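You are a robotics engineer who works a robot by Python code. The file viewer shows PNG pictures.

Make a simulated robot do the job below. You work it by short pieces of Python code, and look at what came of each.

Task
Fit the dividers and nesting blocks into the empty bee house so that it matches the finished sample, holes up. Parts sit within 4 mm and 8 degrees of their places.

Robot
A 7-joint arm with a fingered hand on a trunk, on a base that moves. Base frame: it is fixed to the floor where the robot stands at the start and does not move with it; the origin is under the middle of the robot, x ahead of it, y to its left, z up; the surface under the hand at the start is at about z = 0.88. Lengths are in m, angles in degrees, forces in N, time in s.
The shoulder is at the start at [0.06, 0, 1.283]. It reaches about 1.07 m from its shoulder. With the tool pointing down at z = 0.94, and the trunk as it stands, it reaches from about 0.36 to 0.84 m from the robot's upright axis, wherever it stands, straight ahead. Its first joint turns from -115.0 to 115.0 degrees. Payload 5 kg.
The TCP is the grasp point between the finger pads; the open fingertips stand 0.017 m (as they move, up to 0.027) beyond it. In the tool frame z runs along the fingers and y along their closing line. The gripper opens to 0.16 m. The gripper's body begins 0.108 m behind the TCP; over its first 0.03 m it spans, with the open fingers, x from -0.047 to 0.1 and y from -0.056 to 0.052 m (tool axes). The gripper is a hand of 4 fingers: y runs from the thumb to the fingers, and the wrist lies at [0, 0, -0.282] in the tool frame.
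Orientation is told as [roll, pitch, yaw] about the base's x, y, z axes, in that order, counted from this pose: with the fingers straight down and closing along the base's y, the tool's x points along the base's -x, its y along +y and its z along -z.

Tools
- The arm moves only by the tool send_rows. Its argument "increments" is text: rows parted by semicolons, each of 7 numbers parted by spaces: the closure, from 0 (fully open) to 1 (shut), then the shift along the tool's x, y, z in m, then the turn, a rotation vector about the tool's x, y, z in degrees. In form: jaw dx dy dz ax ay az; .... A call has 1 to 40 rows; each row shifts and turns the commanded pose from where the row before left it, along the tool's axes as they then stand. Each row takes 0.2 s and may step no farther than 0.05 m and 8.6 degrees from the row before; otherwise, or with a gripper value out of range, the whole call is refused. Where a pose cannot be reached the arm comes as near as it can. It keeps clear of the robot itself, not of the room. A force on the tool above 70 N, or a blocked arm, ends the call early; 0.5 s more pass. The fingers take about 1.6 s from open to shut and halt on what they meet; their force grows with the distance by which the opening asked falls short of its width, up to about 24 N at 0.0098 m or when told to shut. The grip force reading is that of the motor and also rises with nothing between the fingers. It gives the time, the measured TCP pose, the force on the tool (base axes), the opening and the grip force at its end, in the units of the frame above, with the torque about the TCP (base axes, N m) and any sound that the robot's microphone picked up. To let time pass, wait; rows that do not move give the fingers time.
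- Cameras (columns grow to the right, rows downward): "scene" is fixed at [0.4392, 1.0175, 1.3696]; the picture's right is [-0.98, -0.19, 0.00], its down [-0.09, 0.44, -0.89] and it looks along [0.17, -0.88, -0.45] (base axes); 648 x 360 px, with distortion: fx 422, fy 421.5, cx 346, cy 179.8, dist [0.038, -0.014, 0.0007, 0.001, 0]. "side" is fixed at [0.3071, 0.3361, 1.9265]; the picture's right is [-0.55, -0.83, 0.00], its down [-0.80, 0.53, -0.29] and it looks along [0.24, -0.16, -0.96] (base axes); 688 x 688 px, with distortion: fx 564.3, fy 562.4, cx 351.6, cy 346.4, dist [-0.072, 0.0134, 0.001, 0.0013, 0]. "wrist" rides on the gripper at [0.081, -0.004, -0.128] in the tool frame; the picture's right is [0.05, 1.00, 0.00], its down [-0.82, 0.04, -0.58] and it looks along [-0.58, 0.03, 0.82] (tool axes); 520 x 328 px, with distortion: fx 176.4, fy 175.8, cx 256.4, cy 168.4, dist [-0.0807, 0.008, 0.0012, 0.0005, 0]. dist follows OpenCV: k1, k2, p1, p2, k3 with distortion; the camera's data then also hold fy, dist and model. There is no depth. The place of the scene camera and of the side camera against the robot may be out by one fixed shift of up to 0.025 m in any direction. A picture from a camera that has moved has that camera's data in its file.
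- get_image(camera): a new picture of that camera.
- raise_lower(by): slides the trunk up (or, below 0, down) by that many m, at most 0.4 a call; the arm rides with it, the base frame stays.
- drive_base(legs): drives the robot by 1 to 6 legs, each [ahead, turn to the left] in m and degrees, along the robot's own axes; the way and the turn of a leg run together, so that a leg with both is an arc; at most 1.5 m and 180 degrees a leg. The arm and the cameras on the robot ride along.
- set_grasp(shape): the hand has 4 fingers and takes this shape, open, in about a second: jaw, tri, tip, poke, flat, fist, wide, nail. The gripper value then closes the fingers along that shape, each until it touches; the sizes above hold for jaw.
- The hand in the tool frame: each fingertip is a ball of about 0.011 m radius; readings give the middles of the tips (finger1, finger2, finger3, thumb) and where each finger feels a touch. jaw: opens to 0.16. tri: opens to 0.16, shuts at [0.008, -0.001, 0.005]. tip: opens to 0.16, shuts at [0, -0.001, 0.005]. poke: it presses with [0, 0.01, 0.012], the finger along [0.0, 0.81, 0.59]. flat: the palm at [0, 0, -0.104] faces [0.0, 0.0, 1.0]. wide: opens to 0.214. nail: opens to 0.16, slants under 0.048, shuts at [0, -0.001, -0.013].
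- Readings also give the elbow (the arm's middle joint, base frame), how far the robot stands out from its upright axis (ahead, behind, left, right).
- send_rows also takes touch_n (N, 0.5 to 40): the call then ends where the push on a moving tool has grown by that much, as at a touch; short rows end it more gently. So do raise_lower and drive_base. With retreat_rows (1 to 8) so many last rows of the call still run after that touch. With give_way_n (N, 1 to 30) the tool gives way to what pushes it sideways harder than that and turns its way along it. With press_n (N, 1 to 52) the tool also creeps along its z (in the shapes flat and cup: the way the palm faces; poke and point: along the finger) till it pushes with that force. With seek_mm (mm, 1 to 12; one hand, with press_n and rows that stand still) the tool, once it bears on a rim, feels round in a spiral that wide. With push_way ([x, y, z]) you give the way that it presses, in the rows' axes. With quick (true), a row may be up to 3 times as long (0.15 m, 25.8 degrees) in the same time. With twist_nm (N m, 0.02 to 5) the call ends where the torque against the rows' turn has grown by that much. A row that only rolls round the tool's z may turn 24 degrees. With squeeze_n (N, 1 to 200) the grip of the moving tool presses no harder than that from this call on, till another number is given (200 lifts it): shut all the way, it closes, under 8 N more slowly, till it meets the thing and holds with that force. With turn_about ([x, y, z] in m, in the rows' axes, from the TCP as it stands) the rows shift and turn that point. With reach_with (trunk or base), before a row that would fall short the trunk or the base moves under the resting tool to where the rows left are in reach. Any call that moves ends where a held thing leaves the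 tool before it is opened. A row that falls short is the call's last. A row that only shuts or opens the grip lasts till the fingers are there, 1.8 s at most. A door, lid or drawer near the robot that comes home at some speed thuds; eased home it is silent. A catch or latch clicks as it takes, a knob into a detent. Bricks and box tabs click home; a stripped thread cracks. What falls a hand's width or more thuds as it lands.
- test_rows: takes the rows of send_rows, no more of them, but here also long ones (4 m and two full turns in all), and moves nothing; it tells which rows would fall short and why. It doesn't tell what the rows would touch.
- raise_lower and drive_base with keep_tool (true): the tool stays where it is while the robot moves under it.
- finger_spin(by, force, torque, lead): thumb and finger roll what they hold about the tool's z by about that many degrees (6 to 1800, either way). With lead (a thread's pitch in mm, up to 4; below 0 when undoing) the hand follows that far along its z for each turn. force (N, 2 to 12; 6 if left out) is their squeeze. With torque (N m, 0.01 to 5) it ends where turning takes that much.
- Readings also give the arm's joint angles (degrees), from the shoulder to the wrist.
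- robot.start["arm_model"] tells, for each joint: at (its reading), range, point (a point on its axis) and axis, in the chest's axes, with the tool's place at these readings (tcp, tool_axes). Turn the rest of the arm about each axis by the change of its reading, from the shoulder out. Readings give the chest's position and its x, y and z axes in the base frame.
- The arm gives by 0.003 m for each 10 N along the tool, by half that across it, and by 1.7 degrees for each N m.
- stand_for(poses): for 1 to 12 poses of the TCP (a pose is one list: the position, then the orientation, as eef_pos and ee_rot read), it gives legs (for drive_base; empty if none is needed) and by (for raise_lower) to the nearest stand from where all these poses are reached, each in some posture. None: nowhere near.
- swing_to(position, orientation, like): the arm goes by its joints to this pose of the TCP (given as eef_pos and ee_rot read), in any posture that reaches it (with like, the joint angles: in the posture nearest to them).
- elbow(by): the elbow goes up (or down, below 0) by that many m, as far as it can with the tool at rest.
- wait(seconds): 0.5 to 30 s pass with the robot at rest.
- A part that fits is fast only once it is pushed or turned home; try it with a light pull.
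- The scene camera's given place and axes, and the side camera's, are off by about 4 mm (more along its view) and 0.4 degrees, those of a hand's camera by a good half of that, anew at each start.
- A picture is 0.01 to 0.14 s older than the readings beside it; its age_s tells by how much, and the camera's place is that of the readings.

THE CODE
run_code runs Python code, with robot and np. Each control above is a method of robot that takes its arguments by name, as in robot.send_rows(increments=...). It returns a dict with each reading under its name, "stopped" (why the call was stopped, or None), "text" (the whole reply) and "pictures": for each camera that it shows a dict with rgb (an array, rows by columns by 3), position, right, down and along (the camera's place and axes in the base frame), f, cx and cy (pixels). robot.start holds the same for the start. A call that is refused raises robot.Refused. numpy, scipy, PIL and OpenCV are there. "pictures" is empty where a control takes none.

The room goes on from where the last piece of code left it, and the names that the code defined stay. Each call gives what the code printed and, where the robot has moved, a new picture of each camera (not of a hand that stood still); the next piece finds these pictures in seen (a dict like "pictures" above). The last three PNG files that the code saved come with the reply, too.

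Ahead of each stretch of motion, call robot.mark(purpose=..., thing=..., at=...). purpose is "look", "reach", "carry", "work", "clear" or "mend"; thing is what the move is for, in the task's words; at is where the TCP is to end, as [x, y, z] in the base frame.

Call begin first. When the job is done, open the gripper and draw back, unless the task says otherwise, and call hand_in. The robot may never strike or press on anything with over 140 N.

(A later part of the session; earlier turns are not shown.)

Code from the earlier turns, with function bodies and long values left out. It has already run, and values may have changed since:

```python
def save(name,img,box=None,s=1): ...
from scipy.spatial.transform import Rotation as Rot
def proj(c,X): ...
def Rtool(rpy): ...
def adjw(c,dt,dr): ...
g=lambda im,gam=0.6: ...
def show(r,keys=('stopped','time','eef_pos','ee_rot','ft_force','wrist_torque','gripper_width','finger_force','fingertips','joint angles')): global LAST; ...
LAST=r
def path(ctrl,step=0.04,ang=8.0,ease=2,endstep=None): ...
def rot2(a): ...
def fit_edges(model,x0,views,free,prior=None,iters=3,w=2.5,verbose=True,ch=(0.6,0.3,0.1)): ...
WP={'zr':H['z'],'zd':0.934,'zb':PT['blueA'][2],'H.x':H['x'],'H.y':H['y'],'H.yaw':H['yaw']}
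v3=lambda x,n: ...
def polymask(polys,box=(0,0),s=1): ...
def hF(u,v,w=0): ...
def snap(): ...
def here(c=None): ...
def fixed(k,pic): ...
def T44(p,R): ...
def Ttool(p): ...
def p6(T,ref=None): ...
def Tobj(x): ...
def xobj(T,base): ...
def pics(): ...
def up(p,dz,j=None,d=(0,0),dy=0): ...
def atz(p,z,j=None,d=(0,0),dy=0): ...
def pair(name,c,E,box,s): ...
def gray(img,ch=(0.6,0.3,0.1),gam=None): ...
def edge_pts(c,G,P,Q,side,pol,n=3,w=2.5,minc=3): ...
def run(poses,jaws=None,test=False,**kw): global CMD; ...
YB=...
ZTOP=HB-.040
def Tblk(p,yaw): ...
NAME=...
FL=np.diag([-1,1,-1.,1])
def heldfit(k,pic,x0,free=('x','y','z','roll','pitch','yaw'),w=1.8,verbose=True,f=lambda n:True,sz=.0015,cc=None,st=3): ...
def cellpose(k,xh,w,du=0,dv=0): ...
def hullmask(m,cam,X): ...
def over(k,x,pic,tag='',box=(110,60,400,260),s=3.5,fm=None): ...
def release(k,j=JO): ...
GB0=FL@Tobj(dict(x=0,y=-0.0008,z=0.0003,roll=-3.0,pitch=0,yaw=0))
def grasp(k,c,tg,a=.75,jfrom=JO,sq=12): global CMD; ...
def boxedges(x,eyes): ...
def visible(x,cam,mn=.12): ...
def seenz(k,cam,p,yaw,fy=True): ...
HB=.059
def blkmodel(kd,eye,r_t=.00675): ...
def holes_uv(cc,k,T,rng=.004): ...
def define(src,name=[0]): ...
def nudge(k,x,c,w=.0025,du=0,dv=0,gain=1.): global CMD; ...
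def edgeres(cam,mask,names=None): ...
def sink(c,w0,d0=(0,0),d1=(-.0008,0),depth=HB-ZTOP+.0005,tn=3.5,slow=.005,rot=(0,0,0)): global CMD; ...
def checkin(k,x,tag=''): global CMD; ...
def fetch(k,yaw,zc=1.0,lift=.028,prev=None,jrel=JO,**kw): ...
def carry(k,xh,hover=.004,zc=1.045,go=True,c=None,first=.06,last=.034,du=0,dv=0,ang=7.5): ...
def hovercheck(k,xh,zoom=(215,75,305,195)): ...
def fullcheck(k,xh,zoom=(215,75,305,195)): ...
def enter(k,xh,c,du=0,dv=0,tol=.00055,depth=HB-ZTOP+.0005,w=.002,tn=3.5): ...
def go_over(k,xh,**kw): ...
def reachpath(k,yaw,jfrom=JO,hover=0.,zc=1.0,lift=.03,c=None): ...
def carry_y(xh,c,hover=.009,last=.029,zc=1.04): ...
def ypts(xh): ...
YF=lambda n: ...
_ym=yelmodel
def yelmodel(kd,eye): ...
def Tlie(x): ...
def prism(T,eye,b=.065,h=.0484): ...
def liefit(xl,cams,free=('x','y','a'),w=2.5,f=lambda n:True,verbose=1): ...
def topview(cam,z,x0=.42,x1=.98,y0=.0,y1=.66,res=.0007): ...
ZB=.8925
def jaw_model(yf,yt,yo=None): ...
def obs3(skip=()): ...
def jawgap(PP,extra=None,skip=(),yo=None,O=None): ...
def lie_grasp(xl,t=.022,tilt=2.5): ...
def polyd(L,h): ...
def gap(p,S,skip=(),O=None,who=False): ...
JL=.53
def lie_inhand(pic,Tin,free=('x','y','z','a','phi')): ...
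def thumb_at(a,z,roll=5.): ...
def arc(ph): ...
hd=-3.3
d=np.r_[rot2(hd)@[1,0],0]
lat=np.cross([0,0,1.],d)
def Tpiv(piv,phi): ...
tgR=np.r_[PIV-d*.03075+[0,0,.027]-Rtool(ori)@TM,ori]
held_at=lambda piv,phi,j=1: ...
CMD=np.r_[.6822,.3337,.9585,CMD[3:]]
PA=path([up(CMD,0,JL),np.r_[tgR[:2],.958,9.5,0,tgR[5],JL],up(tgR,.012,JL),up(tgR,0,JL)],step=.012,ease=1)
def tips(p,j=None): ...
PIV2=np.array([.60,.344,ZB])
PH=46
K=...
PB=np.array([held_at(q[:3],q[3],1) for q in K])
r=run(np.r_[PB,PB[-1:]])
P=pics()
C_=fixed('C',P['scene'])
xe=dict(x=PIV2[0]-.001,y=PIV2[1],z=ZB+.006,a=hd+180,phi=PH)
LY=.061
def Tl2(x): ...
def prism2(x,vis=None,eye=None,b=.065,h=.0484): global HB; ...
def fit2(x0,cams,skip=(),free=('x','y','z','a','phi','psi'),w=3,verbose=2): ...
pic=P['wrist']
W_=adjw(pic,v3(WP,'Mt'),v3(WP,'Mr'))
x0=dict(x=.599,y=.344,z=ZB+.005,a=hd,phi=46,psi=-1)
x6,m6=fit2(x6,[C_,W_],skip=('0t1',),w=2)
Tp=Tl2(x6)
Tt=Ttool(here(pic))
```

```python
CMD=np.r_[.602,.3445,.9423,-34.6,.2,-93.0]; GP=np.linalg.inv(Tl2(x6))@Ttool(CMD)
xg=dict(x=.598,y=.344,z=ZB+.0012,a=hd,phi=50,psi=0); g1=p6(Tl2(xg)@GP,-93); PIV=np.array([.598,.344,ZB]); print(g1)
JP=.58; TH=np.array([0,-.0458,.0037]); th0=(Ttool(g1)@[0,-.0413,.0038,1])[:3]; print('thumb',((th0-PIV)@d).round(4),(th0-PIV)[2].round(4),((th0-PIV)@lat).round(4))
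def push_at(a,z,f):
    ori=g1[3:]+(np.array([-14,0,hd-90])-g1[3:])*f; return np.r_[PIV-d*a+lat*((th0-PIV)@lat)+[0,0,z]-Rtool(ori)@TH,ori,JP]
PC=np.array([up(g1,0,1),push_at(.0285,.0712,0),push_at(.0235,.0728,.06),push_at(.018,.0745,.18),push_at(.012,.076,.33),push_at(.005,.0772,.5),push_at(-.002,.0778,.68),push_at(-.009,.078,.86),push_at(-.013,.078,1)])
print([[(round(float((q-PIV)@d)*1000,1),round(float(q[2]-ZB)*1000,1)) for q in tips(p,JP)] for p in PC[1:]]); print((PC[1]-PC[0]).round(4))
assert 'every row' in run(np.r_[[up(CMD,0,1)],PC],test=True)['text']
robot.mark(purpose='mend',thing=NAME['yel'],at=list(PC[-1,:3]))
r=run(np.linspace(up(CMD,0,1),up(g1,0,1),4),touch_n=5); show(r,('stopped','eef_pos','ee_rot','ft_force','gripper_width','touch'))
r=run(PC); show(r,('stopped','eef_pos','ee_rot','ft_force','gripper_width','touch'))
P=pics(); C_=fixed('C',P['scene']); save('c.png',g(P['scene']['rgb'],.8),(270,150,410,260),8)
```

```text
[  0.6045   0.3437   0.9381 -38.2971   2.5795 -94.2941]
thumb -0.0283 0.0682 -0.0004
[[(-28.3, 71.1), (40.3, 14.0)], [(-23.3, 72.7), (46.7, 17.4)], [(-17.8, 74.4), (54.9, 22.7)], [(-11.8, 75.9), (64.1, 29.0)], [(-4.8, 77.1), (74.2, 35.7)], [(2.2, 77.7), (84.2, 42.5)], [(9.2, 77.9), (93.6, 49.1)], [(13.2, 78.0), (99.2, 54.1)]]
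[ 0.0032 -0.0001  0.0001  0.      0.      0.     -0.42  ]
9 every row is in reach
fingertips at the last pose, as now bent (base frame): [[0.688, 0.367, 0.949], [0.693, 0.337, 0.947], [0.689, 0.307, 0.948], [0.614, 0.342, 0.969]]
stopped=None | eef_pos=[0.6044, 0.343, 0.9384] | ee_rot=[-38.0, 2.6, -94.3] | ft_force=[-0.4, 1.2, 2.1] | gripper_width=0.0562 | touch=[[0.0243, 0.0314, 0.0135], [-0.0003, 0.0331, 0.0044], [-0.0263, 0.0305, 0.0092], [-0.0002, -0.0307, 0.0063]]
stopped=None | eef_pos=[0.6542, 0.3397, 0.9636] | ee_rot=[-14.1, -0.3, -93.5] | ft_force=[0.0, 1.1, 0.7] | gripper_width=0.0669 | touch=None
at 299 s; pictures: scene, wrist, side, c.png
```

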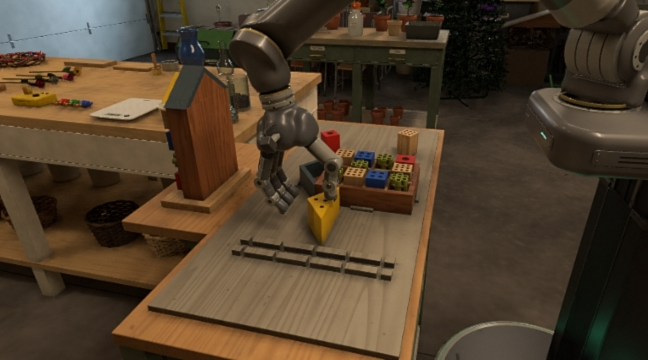

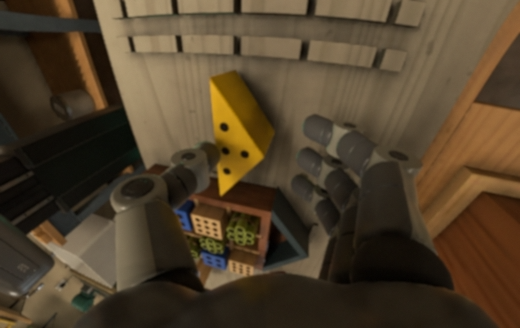

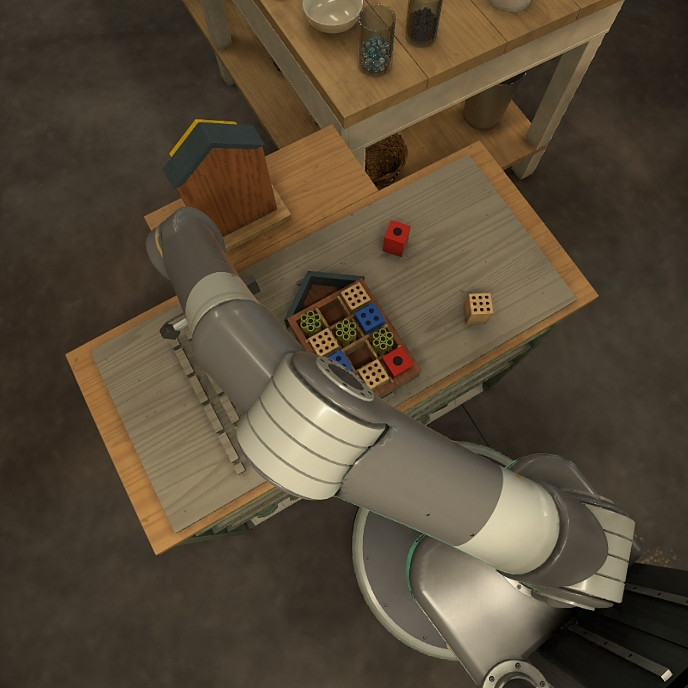

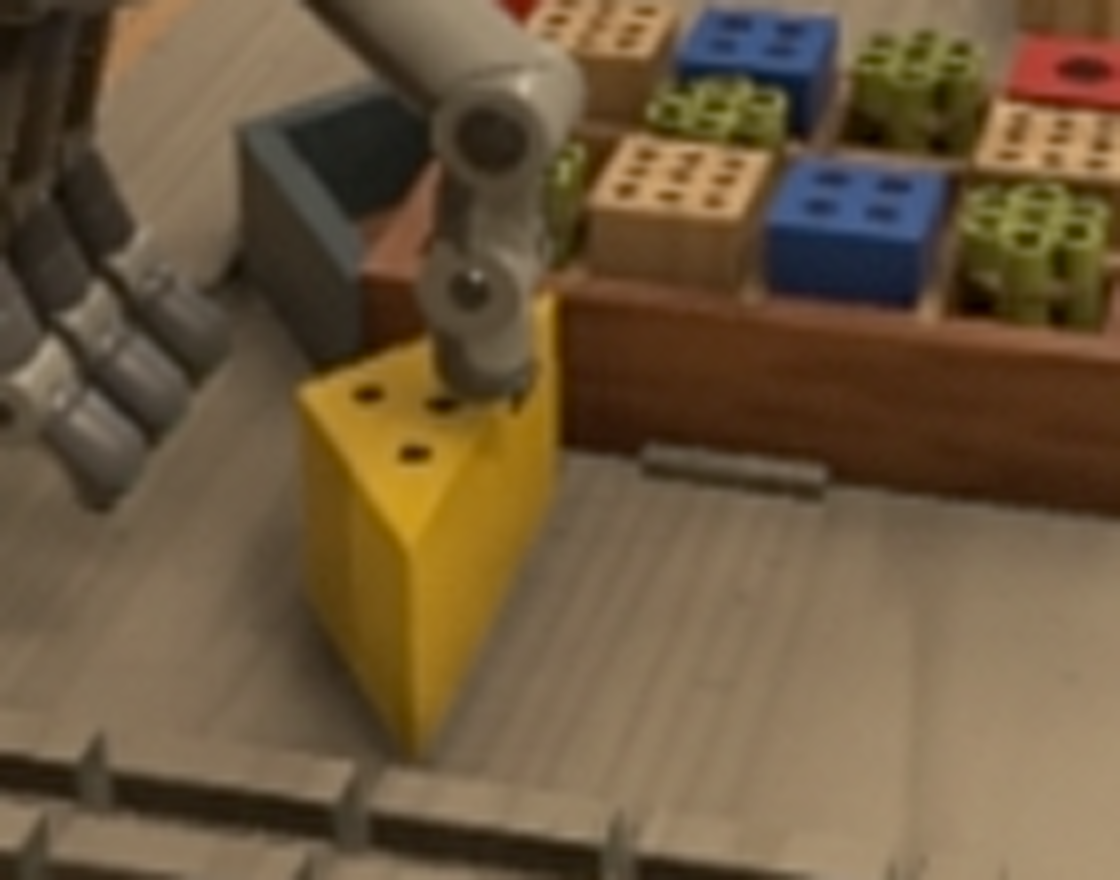

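```python
pic=P['wrist']; W_=adjw(pic,v3(WP,'Mt'),v3(WP,'Mr')); hp=here(pic); print(hp,CMD)
xw=dict(x=.609,y=.343,z=.9535,roll=0,pitch=0,yaw=-3.3,b=.065,h=.0484)
U,T2,sc=holes_uv(W_,'yel',Tobj(xw),rng=.009); print(xobj(T2,{}),sc); xw=xobj(T2,xw)
mw=_ym('yel',W_['position']); yw_=fit_edges(mw,xw,[(W_,lambda n:n[0] in 'tb' and n not in('t10',))],['x','y','yaw'],verbose=2,ch='rgb',w=2)
ms=_ym('yel',C_['position']); yc_=fit_edges(ms,xw,[(C_,lambda n:n[0] in 'tb' and n not in('t00','t20'))],['x','y','yaw'],verbose=2,ch='rgb',w=2)
pair('w.png',W_,mw(yw_),(180,55,310,215),4.5); pair('c.png',C_,ms(yc_),(295,180,355,255),8)
```

```text
[  0.654    0.3416   0.963  -14.075   -0.3102 -93.486 ] [  0.6562   0.3403   0.963  -14.       0.     -93.3   ]
{'x': np.float64(0.6078040741457668), 'y': np.float64(0.34131416354690586), 'z': np.float64(0.9535), 'roll': np.float64(0.0), 'pitch': np.float64(0.0), 'yaw': np.float64(-2.8031360538862593)} 0.7224711945704376
x=0.6077(0.0001) y=0.3424(0.0001) yaw=-3.2113(0.1196) n 21 rms px 0.16
  view 0 {'t00': [-0.15, 0.0, -0.1, -0.05, -0.16, -0.06], 'bot1': [0.2, 0.05, -0.35, -0.01, -0.16, -0.26, -0.36], 't20': [-0.08, -0.13, -0.19, -0.14], 't21': [-0.1, -0.15, 0.05, -0.06]}
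x=0.6083(0.0002) y=0.3417(0.0004) yaw=-2.5919(0.2591) n 23 rms px 0.27
  view 0 {'t10': [-0.14, -0.14, -0.14, 0.01, -0.05, -0.05], 'bot1': [0.06, 0.16, 0.16, 0.21, 0.16, 0.05, -0.55], 't21': [0.49, 0.18, -0.97], 'bot2': [-0.0, -0.06, -0.11, -0.01, -0.01, -0.02, 0.08]}
at 299 s; pictures: w.png, c.png
```

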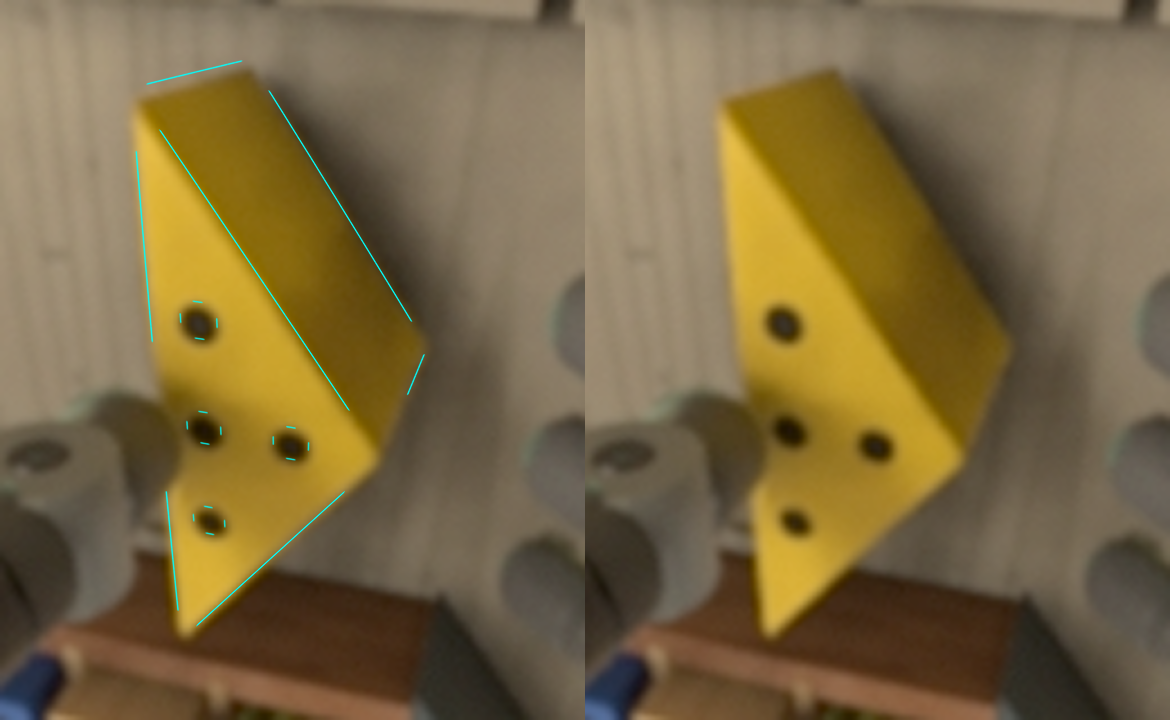

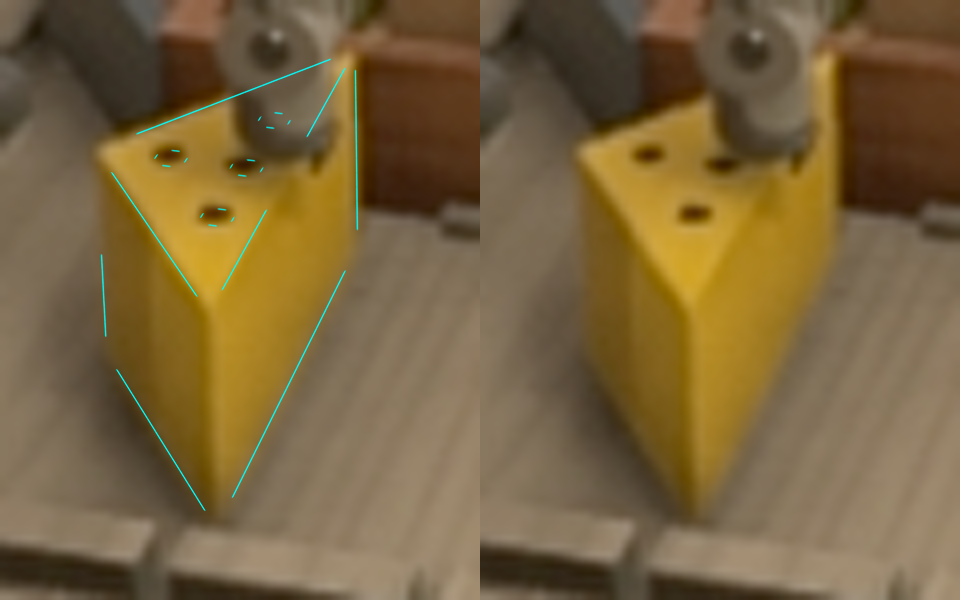

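```python
xw=dict(xw,x=.6078,y=.3415,yaw=-2.9); YB.update(x=xw['x'],y=xw['y'],yaw=xw['yaw'])
GY2=GB0@Tblk([0,-.0242,.004],90); tgY=p6(Tobj(xw)@np.linalg.inv(GY2),-93); CMD=np.r_[.6545,.3412,.963,CMD[3:]]; print(tgY)
PA=path([up(CMD,0,JP),np.r_[tgY[0]+.004,tgY[1],.974,-4,0,tgY[5],JP],up(tgY,.018,JP),up(tgY,0,JP)],step=.012,ang=5,ease=1)
for p in PA: print([(round(float(q[0]-xw['x'])*1000,1),round(float(q[2]-.9535)*1000,1)) for q in tips(p)],end=' ')
robot.mark(purpose='reach',thing=NAME['yel'],at=list(tgY[:3]))
r=run(np.r_[PA,PA[-1:]]); print(); show(r,('stopped','eef_pos','ee_rot','ft_force','touch'))
pic0=snap(); xy1=dict(xobj(FL@GY2,{}),b=.0635,h=.0483); x_pre,cc,m=heldfit('yel',pic0,xy1,verbose=2,st=.4); print(xobj(FL@np.linalg.inv(Ttool(here(pic0)))@Tobj(xw),{}))
if abs(x_pre['x'])<.003 and abs(x_pre['y']+.025)<.004:
    r=run(np.array([up(CMD,0,JP)]+[up(CMD,0,1)]*4),squeeze_n=12); show(r,('stopped','eef_pos','ee_rot','ft_force','gripper_width','finger_force','touch','fingertips'))
pic=snap(); x,cc,m=heldfit('yel',pic,x_pre,verbose=2,f=lambda n:n[0]!='b' and n!='t00'); pair('w.png',cc,m(x),(190,60,330,230),4.5)
```

```text
[  0.6328   0.3402   0.9492   3.       0.     -92.9   ]
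[(1.6, 16.9), (87.5, -6.9)] [(-2.6, 17.5), (84.1, -2.8)] [(-10.5, 17.9), (77.6, 4.6)] [(-16.8, 16.3), (72.1, 10.0)] [(-19.7, 7.1), (69.4, 7.5)] [(-20.3, -4.8), (68.8, -2.5)] [(-20.3, -10.3), (68.8, -8.0)] 
stopped=None | eef_pos=[0.633, 0.3394, 0.9505] | ee_rot=[2.9, 0.0, -93.0] | ft_force=[0.3, 0.1, -0.1] | touch=None
yel x=-1.16(0.24) y=-24.27(0.08) z=4.93(0.33) roll=-0.18(0.21) pitch=3.61(0.17) yaw=89.92(0.14) score 0.95 n 25 rms edges 0.19 holes 0.34
   {'t00': [0.15, 0.1, 0.15, 0.0, -0.24, -0.14], 'bot1': [0.21, -0.14, -0.29, -0.03, 0.02, -0.03, 0.12], 't20': [0.15, 0.25, 0.0, 0.15], 't21': [0.11, 0.26, 0.46, 0.46], 'v2': [-0.04, 0.07, -0.18, 0.02]}
{'x': np.float64(-0.00029498181573855975), 'y': np.float64(-0.024060158923911446), 'z': np.float64(0.00406233257369315), 'roll': np.float64(-0.05887707623815886), 'pitch': np.float64(2.9094564773581384), 'yaw': np.float64(90.16149343576629)}
stopped=None | eef_pos=[0.6331, 0.3395, 0.9504] | ee_rot=[2.9, 0.0, -93.0] | ft_force=[0.1, -0.3, -0.3] | gripper_width=0.0352 | finger_force=0.0 | touch=[None, [-0.0003, 0.024, 0.0061], None, None] | fingertips=[[0.0301, 0.0163, 0.0062], [0.0002, 0.0339, 0.007], [-0.0301, 0.0164, 0.006], [0.0, -0.0363, 0.0044]]
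yel x=-1.77(0.37) y=-24.59(0.08) z=5.87(0.47) roll=1.98(0.57) pitch=1.61(0.78) yaw=89.61(0.17) score 0.94 n 11 rms edges 0.19 holes 0.32
   {'t20': [0.15, 0.1, 0.25, 0.0], 't21': [0.05, 0.3, 0.25, 0.2], 'v2': [0.01, 0.06, -0.33]}
at 303 s; pictures: scene, wrist, side, w.png
```

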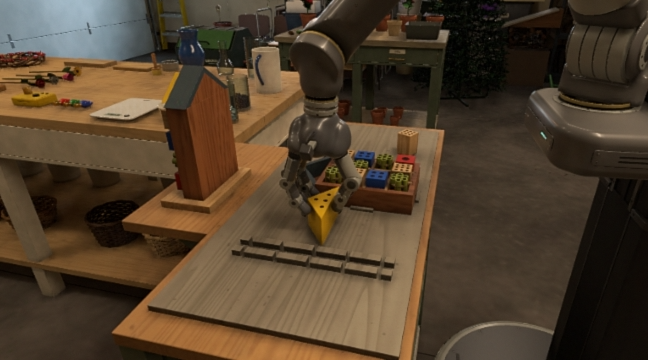

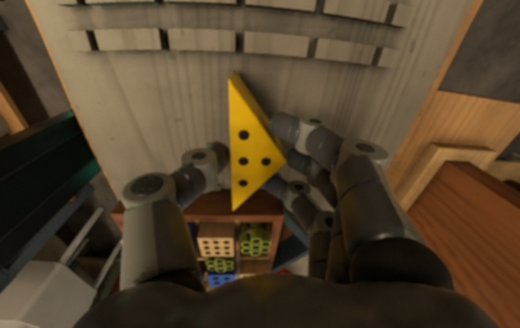

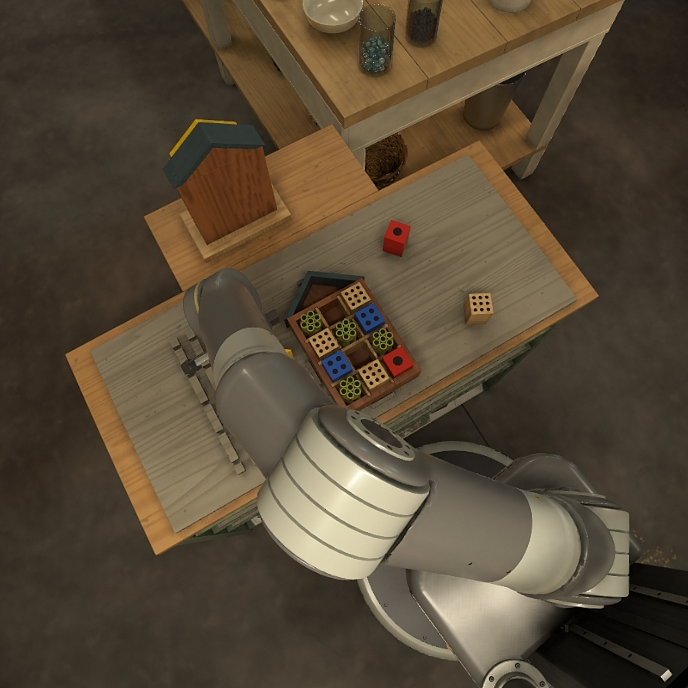

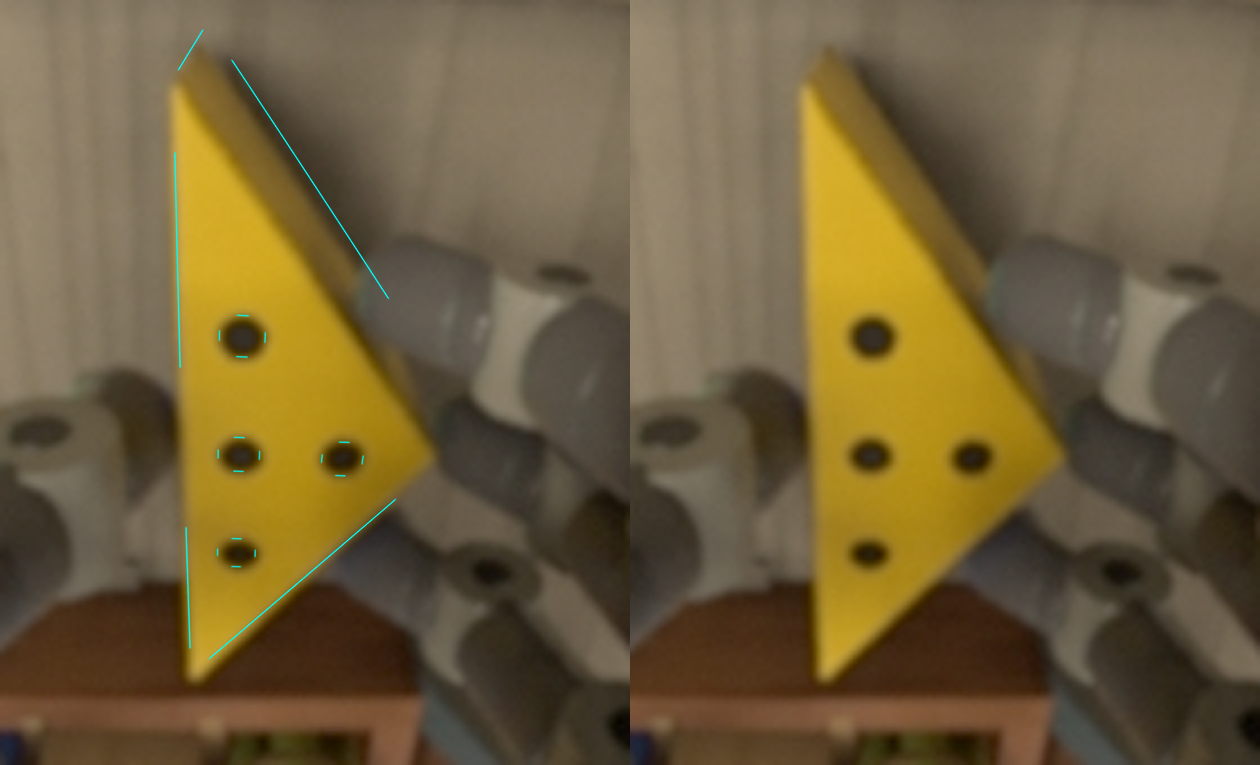

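```python
r=robot.get_image(camera='wrist'); print(r['text'][:600])
if (r.get('finger_force') or 0)<8:
    r=run(np.array([up(CMD,0,1)]*4)); show(r,('stopped','time','gripper_width','finger_force','touch','fingertips'))
pic=snap(); x,cc,m=heldfit('yel',pic,x_pre,verbose=2,f=lambda n:n!='t00',st=1); pair('w.png',cc,m(x),(190,60,330,230),4.5)
```

```text
taken
stopped=None | time=304.4 | gripper_width=0.0319 | finger_force=8.4 | touch=[[0.0249, 0.0046, 0.0058], [0.0001, 0.0248, 0.0064], [-0.024, 0.0043, 0.0063], [0.0001, -0.0246, 0.0035]] | fingertips=[[0.0301, 0.0116, 0.0059], [-0.0006, 0.0321, 0.0064], [-0.0298, 0.0122, 0.0064], [0.0002, -0.0362, 0.0036]]
yel x=-0.84(0.34) y=-25.25(0.11) z=5.92(0.54) roll=0.27(0.44) pitch=3.99(0.21) yaw=90.36(0.14) score 0.94 n 18 rms edges 0.20 holes 0.36
   {'bot1': [-0.1, 0.05, 0.05, -0.11, 0.04, -0.06], 't20': [0.11, 0.05, 0.1, 0.1], 't21': [-0.0, 0.3, 0.49, 0.34], 'v2': [0.19, -0.0, 0.05, -0.39]}
at 304 s; pictures: scene, wrist, side, w.png
```

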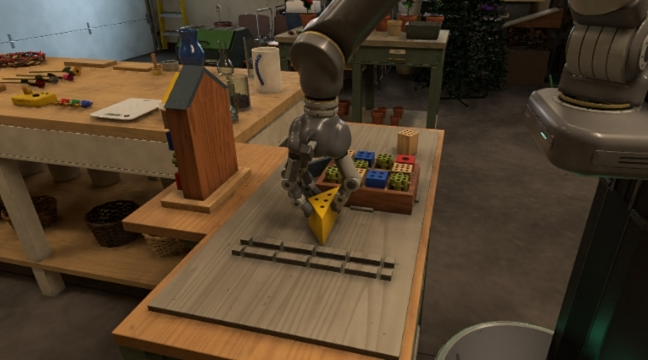

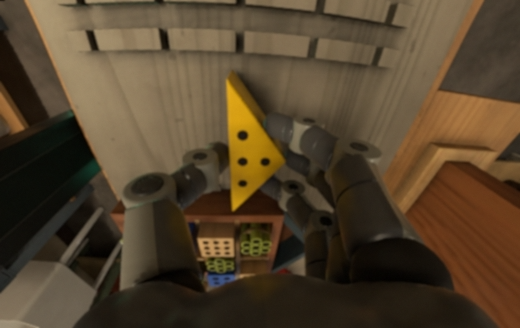

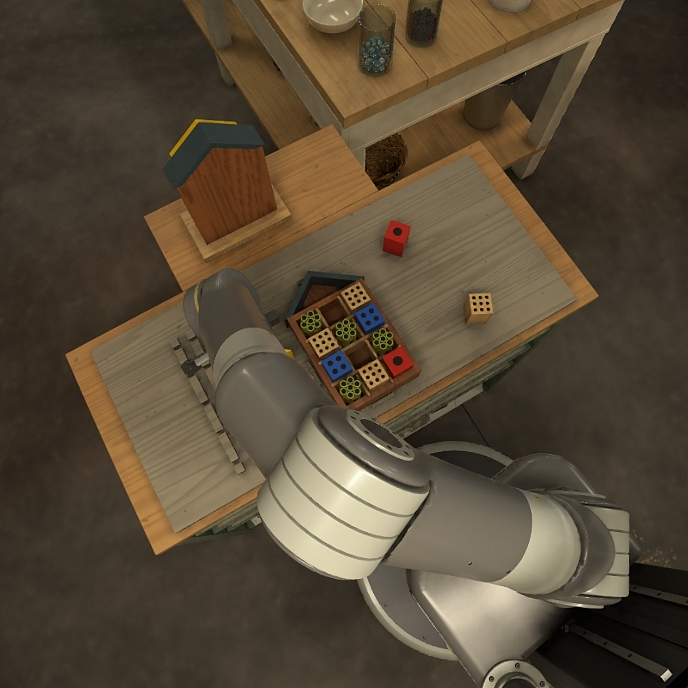

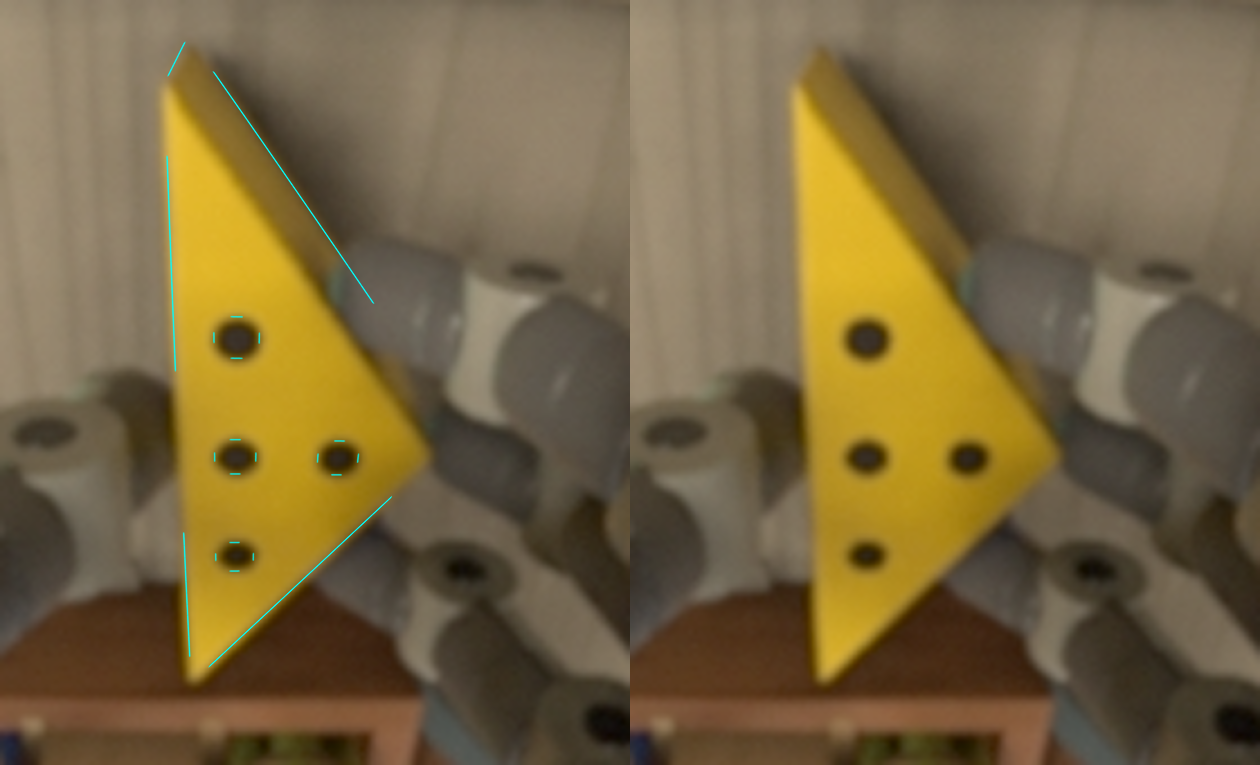

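```python
xh=dict(x,x=-.0006,y=-.0252,z=.0046,roll=.1,pitch=3.2,yaw=90.4); x_std=dict(x)
c=CMD.copy(); tg=cellpose('yel',xh,HB+.009); print(tg)
PP=path([up(c,0,1),up(c,.045,1,(.008,0)),atz(c,1.022,1,(.052,-.012)),atz(tg,1.026,1,(.002,.04)),up(tg,.014,1),up(tg,0,1)],step=.025); PP=np.r_[PP,PP[-1:],PP[-1:]]
Q=PP.copy(); Q[:,6]=.72; print(len(PP),jawgap(Q[2:-5],extra=ypts(xh),yo=.012),PP[:,:3].round(3).tolist())
assert jawgap(Q[2:-5],extra=ypts(xh),yo=.012)[0]>7
robot.mark(purpose='carry',thing=NAME['yel'],at=list(cellpose('yel',xh,ZTOP+.002)[:3])); r=run(PP); show(r,('stopped','eef_pos','ee_rot','gripper_width','finger_force','touch','joint angles'))
pic=snap(); x,cc,m=heldfit('yel',pic,x_std,verbose=2,f=lambda n:n!='t00',st=1); pair('w.png',cc,m(x),(190,50,330,230),4.5); save('w2.png',g(pic['rgb'],.8),(0,0,520,328),2.5)
```

```text
[  0.6867   0.1681   1.0038   3.2006  -0.0777 -93.5497]
16 (np.float64(7.2), 'gr1', 4.0) [[0.633, 0.34, 0.949], [0.634, 0.34, 0.957], [0.638, 0.34, 0.972], [0.648, 0.338, 0.993], [0.664, 0.334, 1.009], [0.678, 0.319, 1.018], [0.684, 0.297, 1.022], [0.686, 0.274, 1.024], [0.687, 0.251, 1.024], [0.688, 0.228, 1.025], [0.688, 0.205, 1.024], [0.687, 0.182, 1.02], [0.687, 0.17, 1.011], [0.687, 0.168, 1.004], [0.687, 0.168, 1.004], [0.687, 0.168, 1.004]]
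stopped=None | eef_pos=[0.6867, 0.1662, 1.0071] | ee_rot=[3.5, -0.2, -93.4] | gripper_width=0.0312 | finger_force=11.8 | touch=[[0.0249, 0.005, 0.0058], [0.0014, 0.0244, 0.0057], [-0.0254, 0.0048, 0.0059], [0.0007, -0.0248, 0.0034]] | joint angles=[-28.3, 36.8, -37.4, 103.3, 15.2, 54.0, -31.4]
yel x=-0.84(0.38) y=-25.04(0.09) z=5.68(0.58) roll=-0.50(0.63) pitch=3.39(0.42) yaw=90.47(0.14) score 0.94 n 18 rms edges 0.34 holes 0.35
   {'bot1': [-0.5, -0.0, -0.05, -0.1, 0.05, 0.3], 't20': [0.18, 0.08, 0.08, 0.04], 't21': [-0.0, 0.15, 0.3, 0.2], 'v2': [0.52, 0.82, -0.48, -0.58]}
at 308 s; pictures: scene, wrist, side, w.png, w2.png
```

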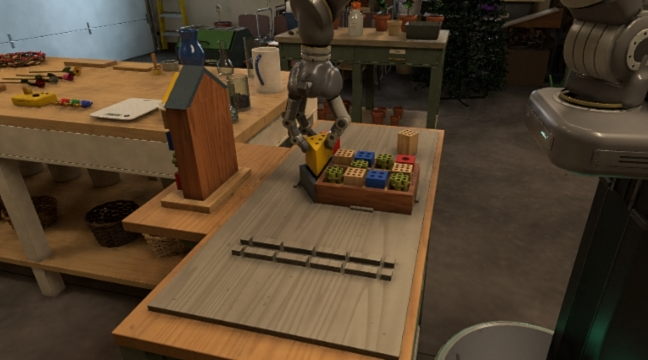

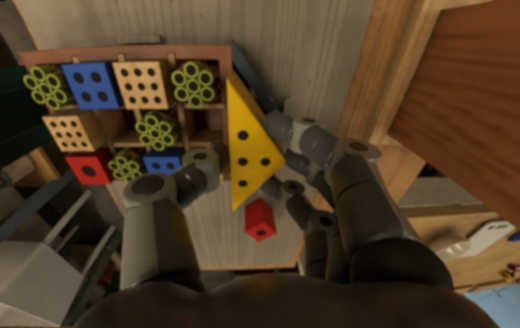

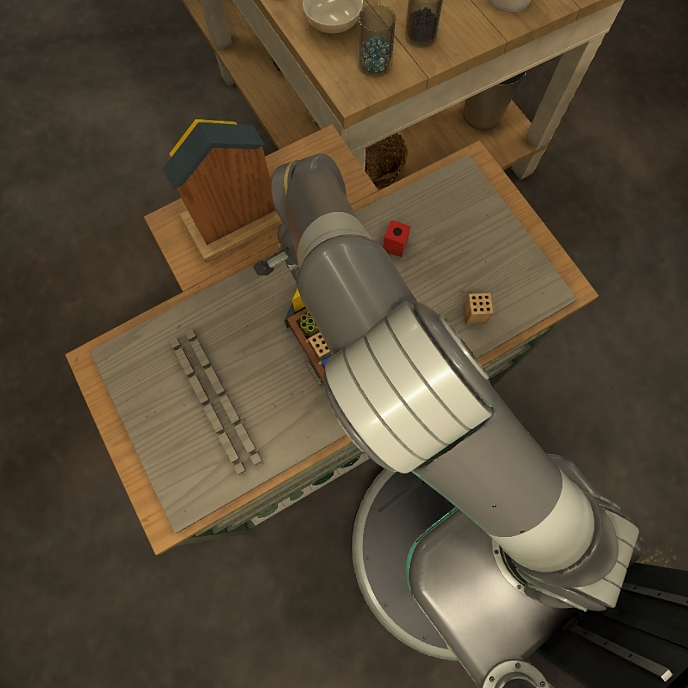

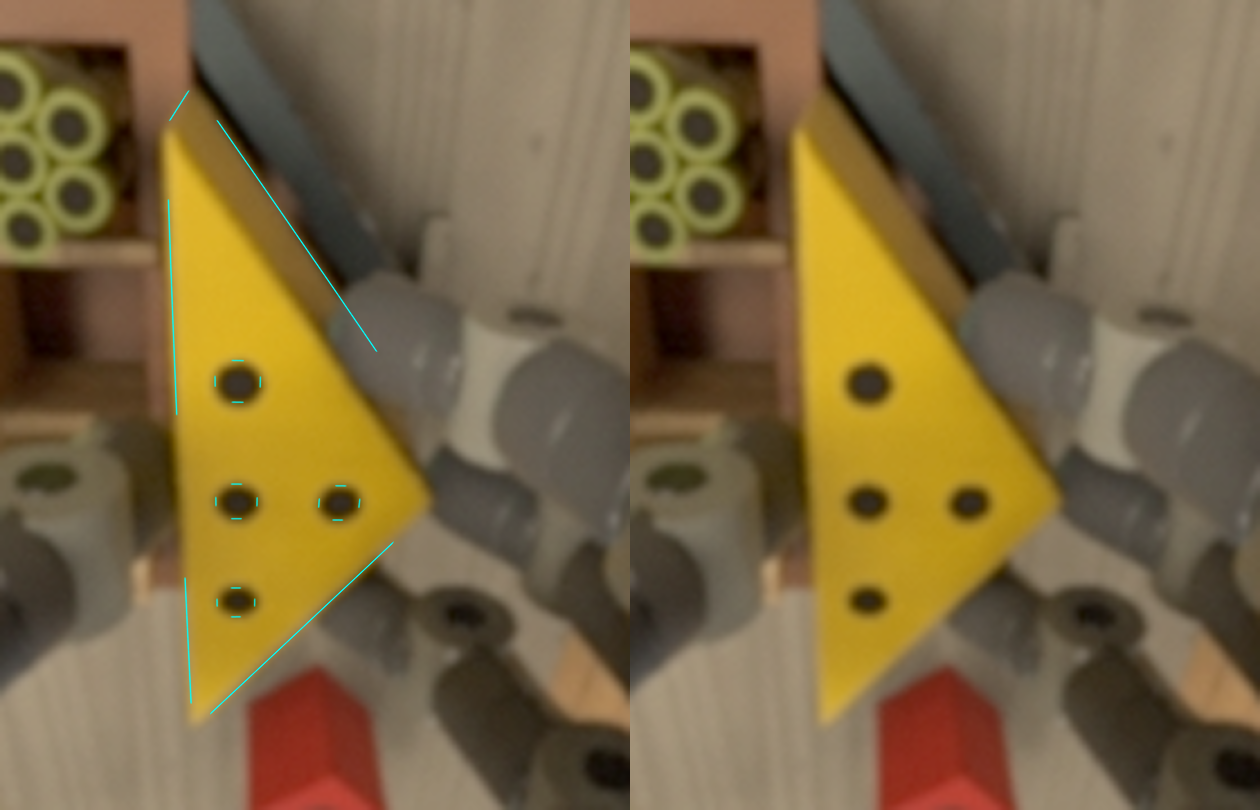

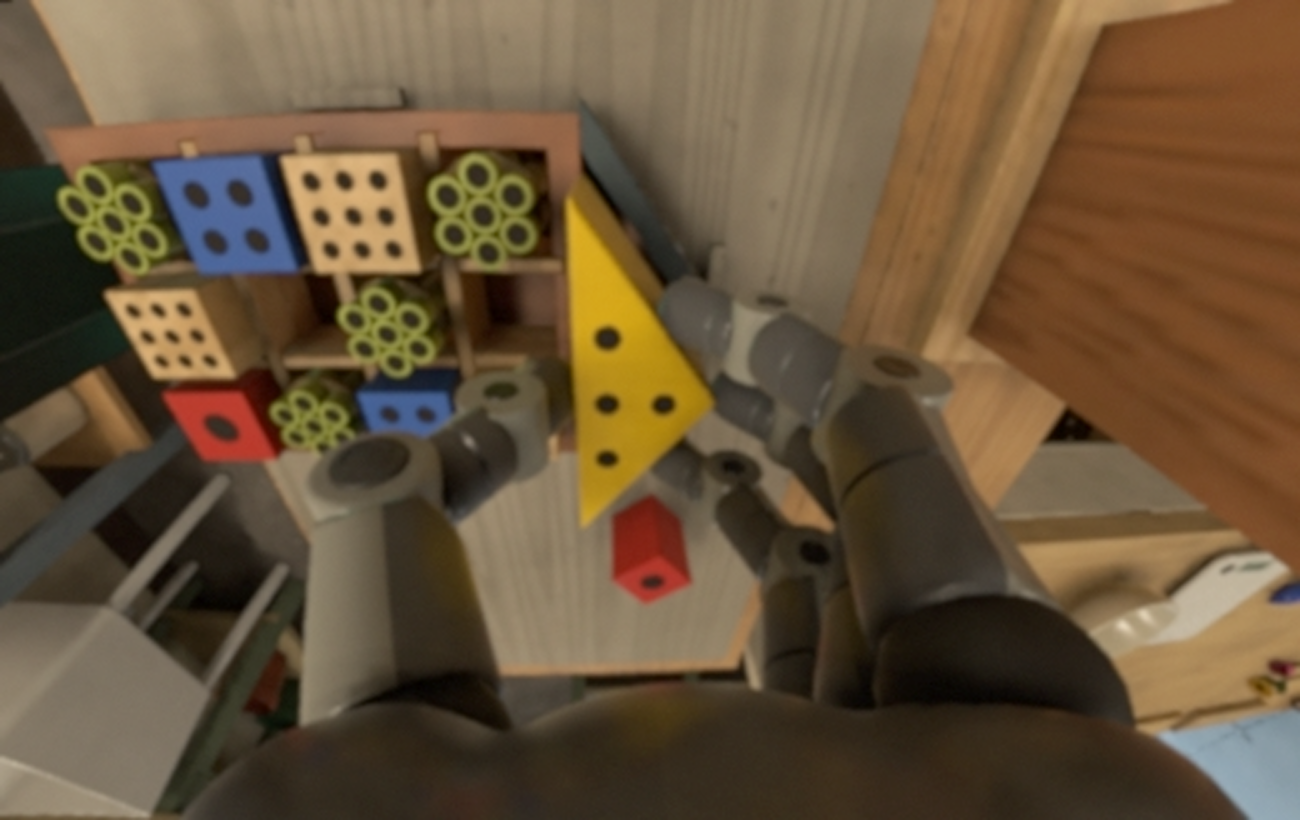

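```python
mY=polymask([[(300,820),(305,470),(350,435),(430,435),(460,385),(530,355),(575,365),(572,430),(520,490),(460,520),(500,690),(500,820)],[(655,290),(690,272),(790,295),(860,345),(950,365),(945,420),(1040,600),(1140,820),(760,820),(755,570),(690,500),(640,460),(700,400)],[(0,820),(180,820),(300,718),(500,690),(800,690),(1300,700),(1300,820)]],(0,0),2.5)
xh=dict(xh,y=-.02505,x=-.0005,yaw=90.45,pitch=3.1,roll=0)
c,b,T=over('yel',xh,pic,fm=mY,box=(60,20,350,230),learn=True); print(c,CMD)
cam,mk=viewfit2('yel',pic,xh,mY,verbose=False); G=gray(pic['rgb'],'rgb')
A,B=hF(.105,.069),hF(.157,0); sd=np.r_[rot2(WP['H.yaw'])@[.799,.602],0]; A,B=A+(B-A)*.1,A+(B-A)*.5
print('roof inner edge',[round(float((uv-proj(cam,A+(B-A)*t)[0])@nr/((proj(cam,A+(B-A)*t+sd*.001)[0]-proj(cam,A+(B-A)*t)[0])@nr)),1) for t,uv,nr,gq in edge_pts(cam,G,A,B,sd,0,5,1.5)])
```

```text
yel dt [ 0.9  0.7 -0.2] dr [ 0.02 -0.01 -0.  ] n 48 rms 0.45 {'gr3': [0.1, 0.1], 'blueB': [-0.3, 0.2], 'gr1': [-0.9, 0.1], 'tan1': [0.0, -0.2], 'gr2': [0.6, 0.8], 'red2': [0.0, 0.3], 'tan4': [0.9, 1.2]}
 foot (u,v,w) [ 0.1 -2.  10.9] top [-0.3 -1.8 69.9] yaw 0.06
[  0.6862   0.1664   1.0059   3.4333  -0.1539 -93.5389] [  0.6867   0.1681   1.0038   3.2006  -0.0777 -93.5497]
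roof inner edge [-0.0, 0.2, 0.3, 0.7, 0.3]
at 308 s; pictures: ov.png
```

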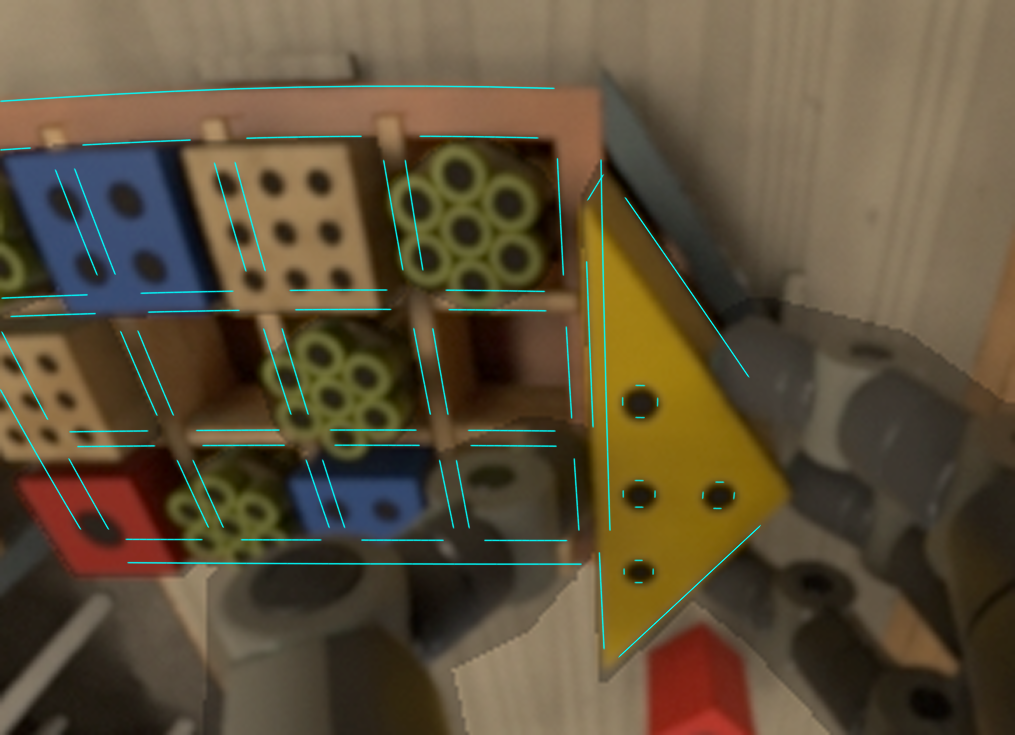

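```python
nudge('yel',xh,c,w=.0048); pic=snap(); x,cc,m=heldfit('yel',pic,x_std,f=lambda n:n[0]=='t' and n!='t00',free=('x','y','yaw'))
c,b,T=over('yel',xh,pic,fm=mY,box=(150,30,330,220),s=5); print(c,CMD)
```

```text
yel x=-0.83(0.11) y=-25.21(0.07) yaw=90.48(0.12) score 0.94 n 8 rms edges 0.14 holes 0.28
yel dt [ 0.6  0.5 -0.2] dr [ 0.01 -0.01 -0.03] n 47 rms 0.45 {'gr3': [-0.0, 0.0], 'blueB': [-0.4, 0.2], 'gr1': [-0.9, 0.1], 'tan1': [-0.1, -0.2], 'gr2': [0.5, 0.7], 'red2': [-0.0, 0.2], 'tan4': [0.8, 1.1]}
 foot (u,v,w) [-0.4  0.1  5.4] top [-0.7  0.3 64.4] yaw 0.10
[  0.6859   0.1686   1.0003   3.4149  -0.2033 -93.5054] [  0.6862   0.1684   0.9997   3.4333  -0.1539 -93.5997]
at 308 s; pictures: scene, wrist, side, ov.png
```

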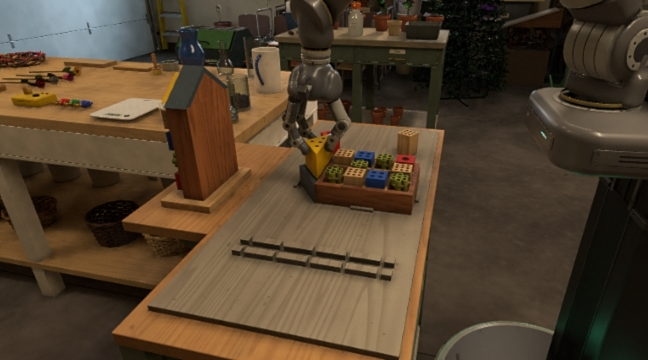

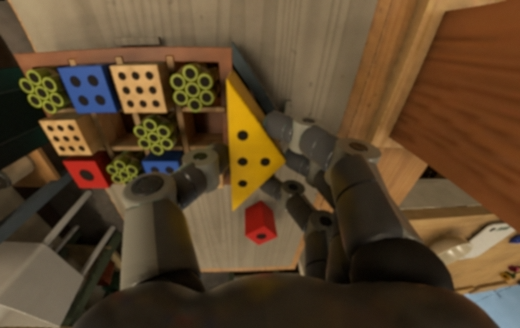

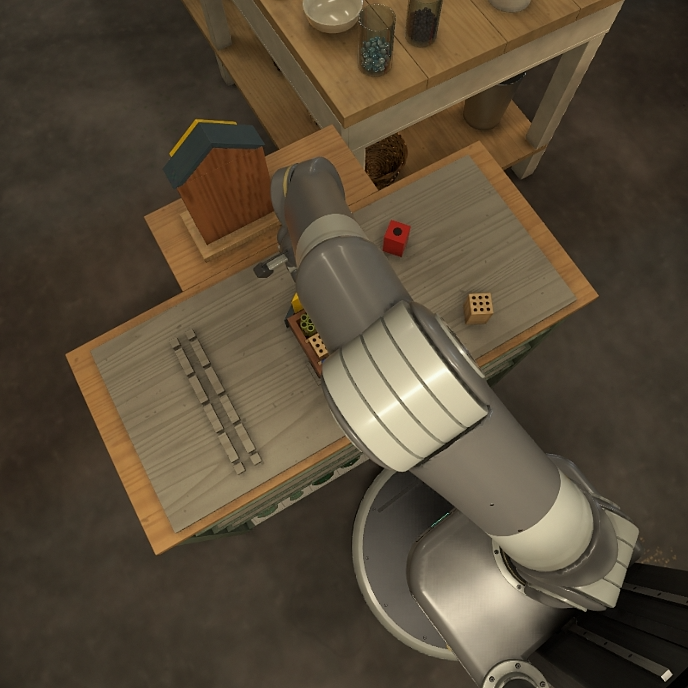

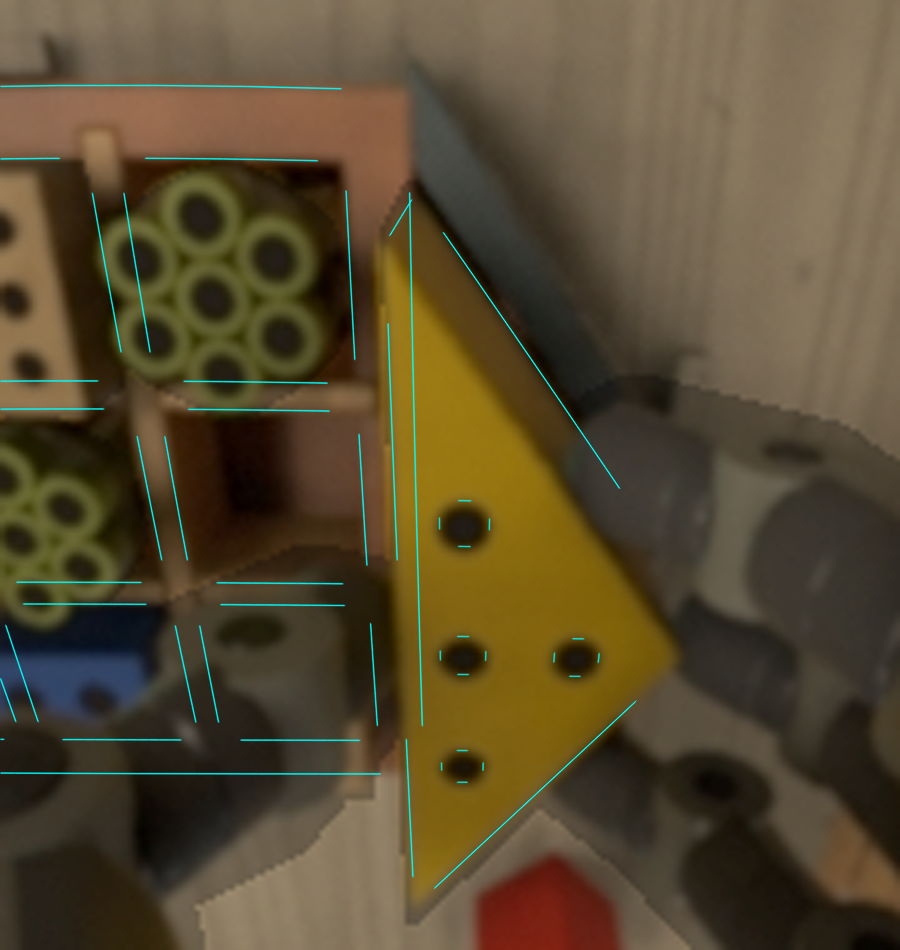

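```python
r=sink(c,b[2],d0=(.0004,0),d1=(.0004,0),depth=HB-ZTOP-.001,tn=3.5); print(LAST.get('touch'))
pic=snap(); x,cc,m=heldfit('yel',pic,x_std,f=lambda n:n[0]=='t' and n!='t00',free=('x','y','yaw'))
c,b,T=over('yel',xh,pic,fm=mY,box=(130,10,350,230),s=4); print(c,CMD)
```

```text
13 rows
stopped=stopped in row 13: the force on the tool changed by as much as was asked; the commanded pose now lies on the row's line, as far along as the tool got | eef_pos=[0.6876, 0.1689, 0.9574] | ee_rot=[3.3, -0.3, -93.5] | ft_force=[0.5, -0.5, 1.4] | wrist_torque=[0.01, 0.06, 0.01] | gripper_width=0.0317
[[0.0253, 0.0048, 0.0052], [0.0015, 0.0239, 0.0058], [-0.0257, 0.0038, 0.0059], [-0.0003, -0.0257, 0.0055]]
yel x=-0.68(0.11) y=-25.14(0.08) yaw=90.41(0.13) score 0.94 n 8 rms edges 0.22 holes 0.31
yel dt [-0.2 -0.1  0.5] dr [ 0.02 -0.04 -0.05] n 41 rms 0.45 {'blueB': [-0.5, 0.0], 'gr1': [-0.7, -0.1], 'tan1': [0.0, -0.4], 'red2': [-0.3, -0.3], 'tan4': [0.5, 0.8]}
 foot (u,v,w) [  1.    1.5 -36.6] top [ 0.7  1.7 22.4] yaw 0.05
[  0.6874   0.1698   0.9583   3.3533  -0.1447 -93.5479] [  0.6875   0.1699   0.9578   3.3112  -0.1671 -93.502 ]
at 312 s; pictures: scene, wrist, side, ov.png
```

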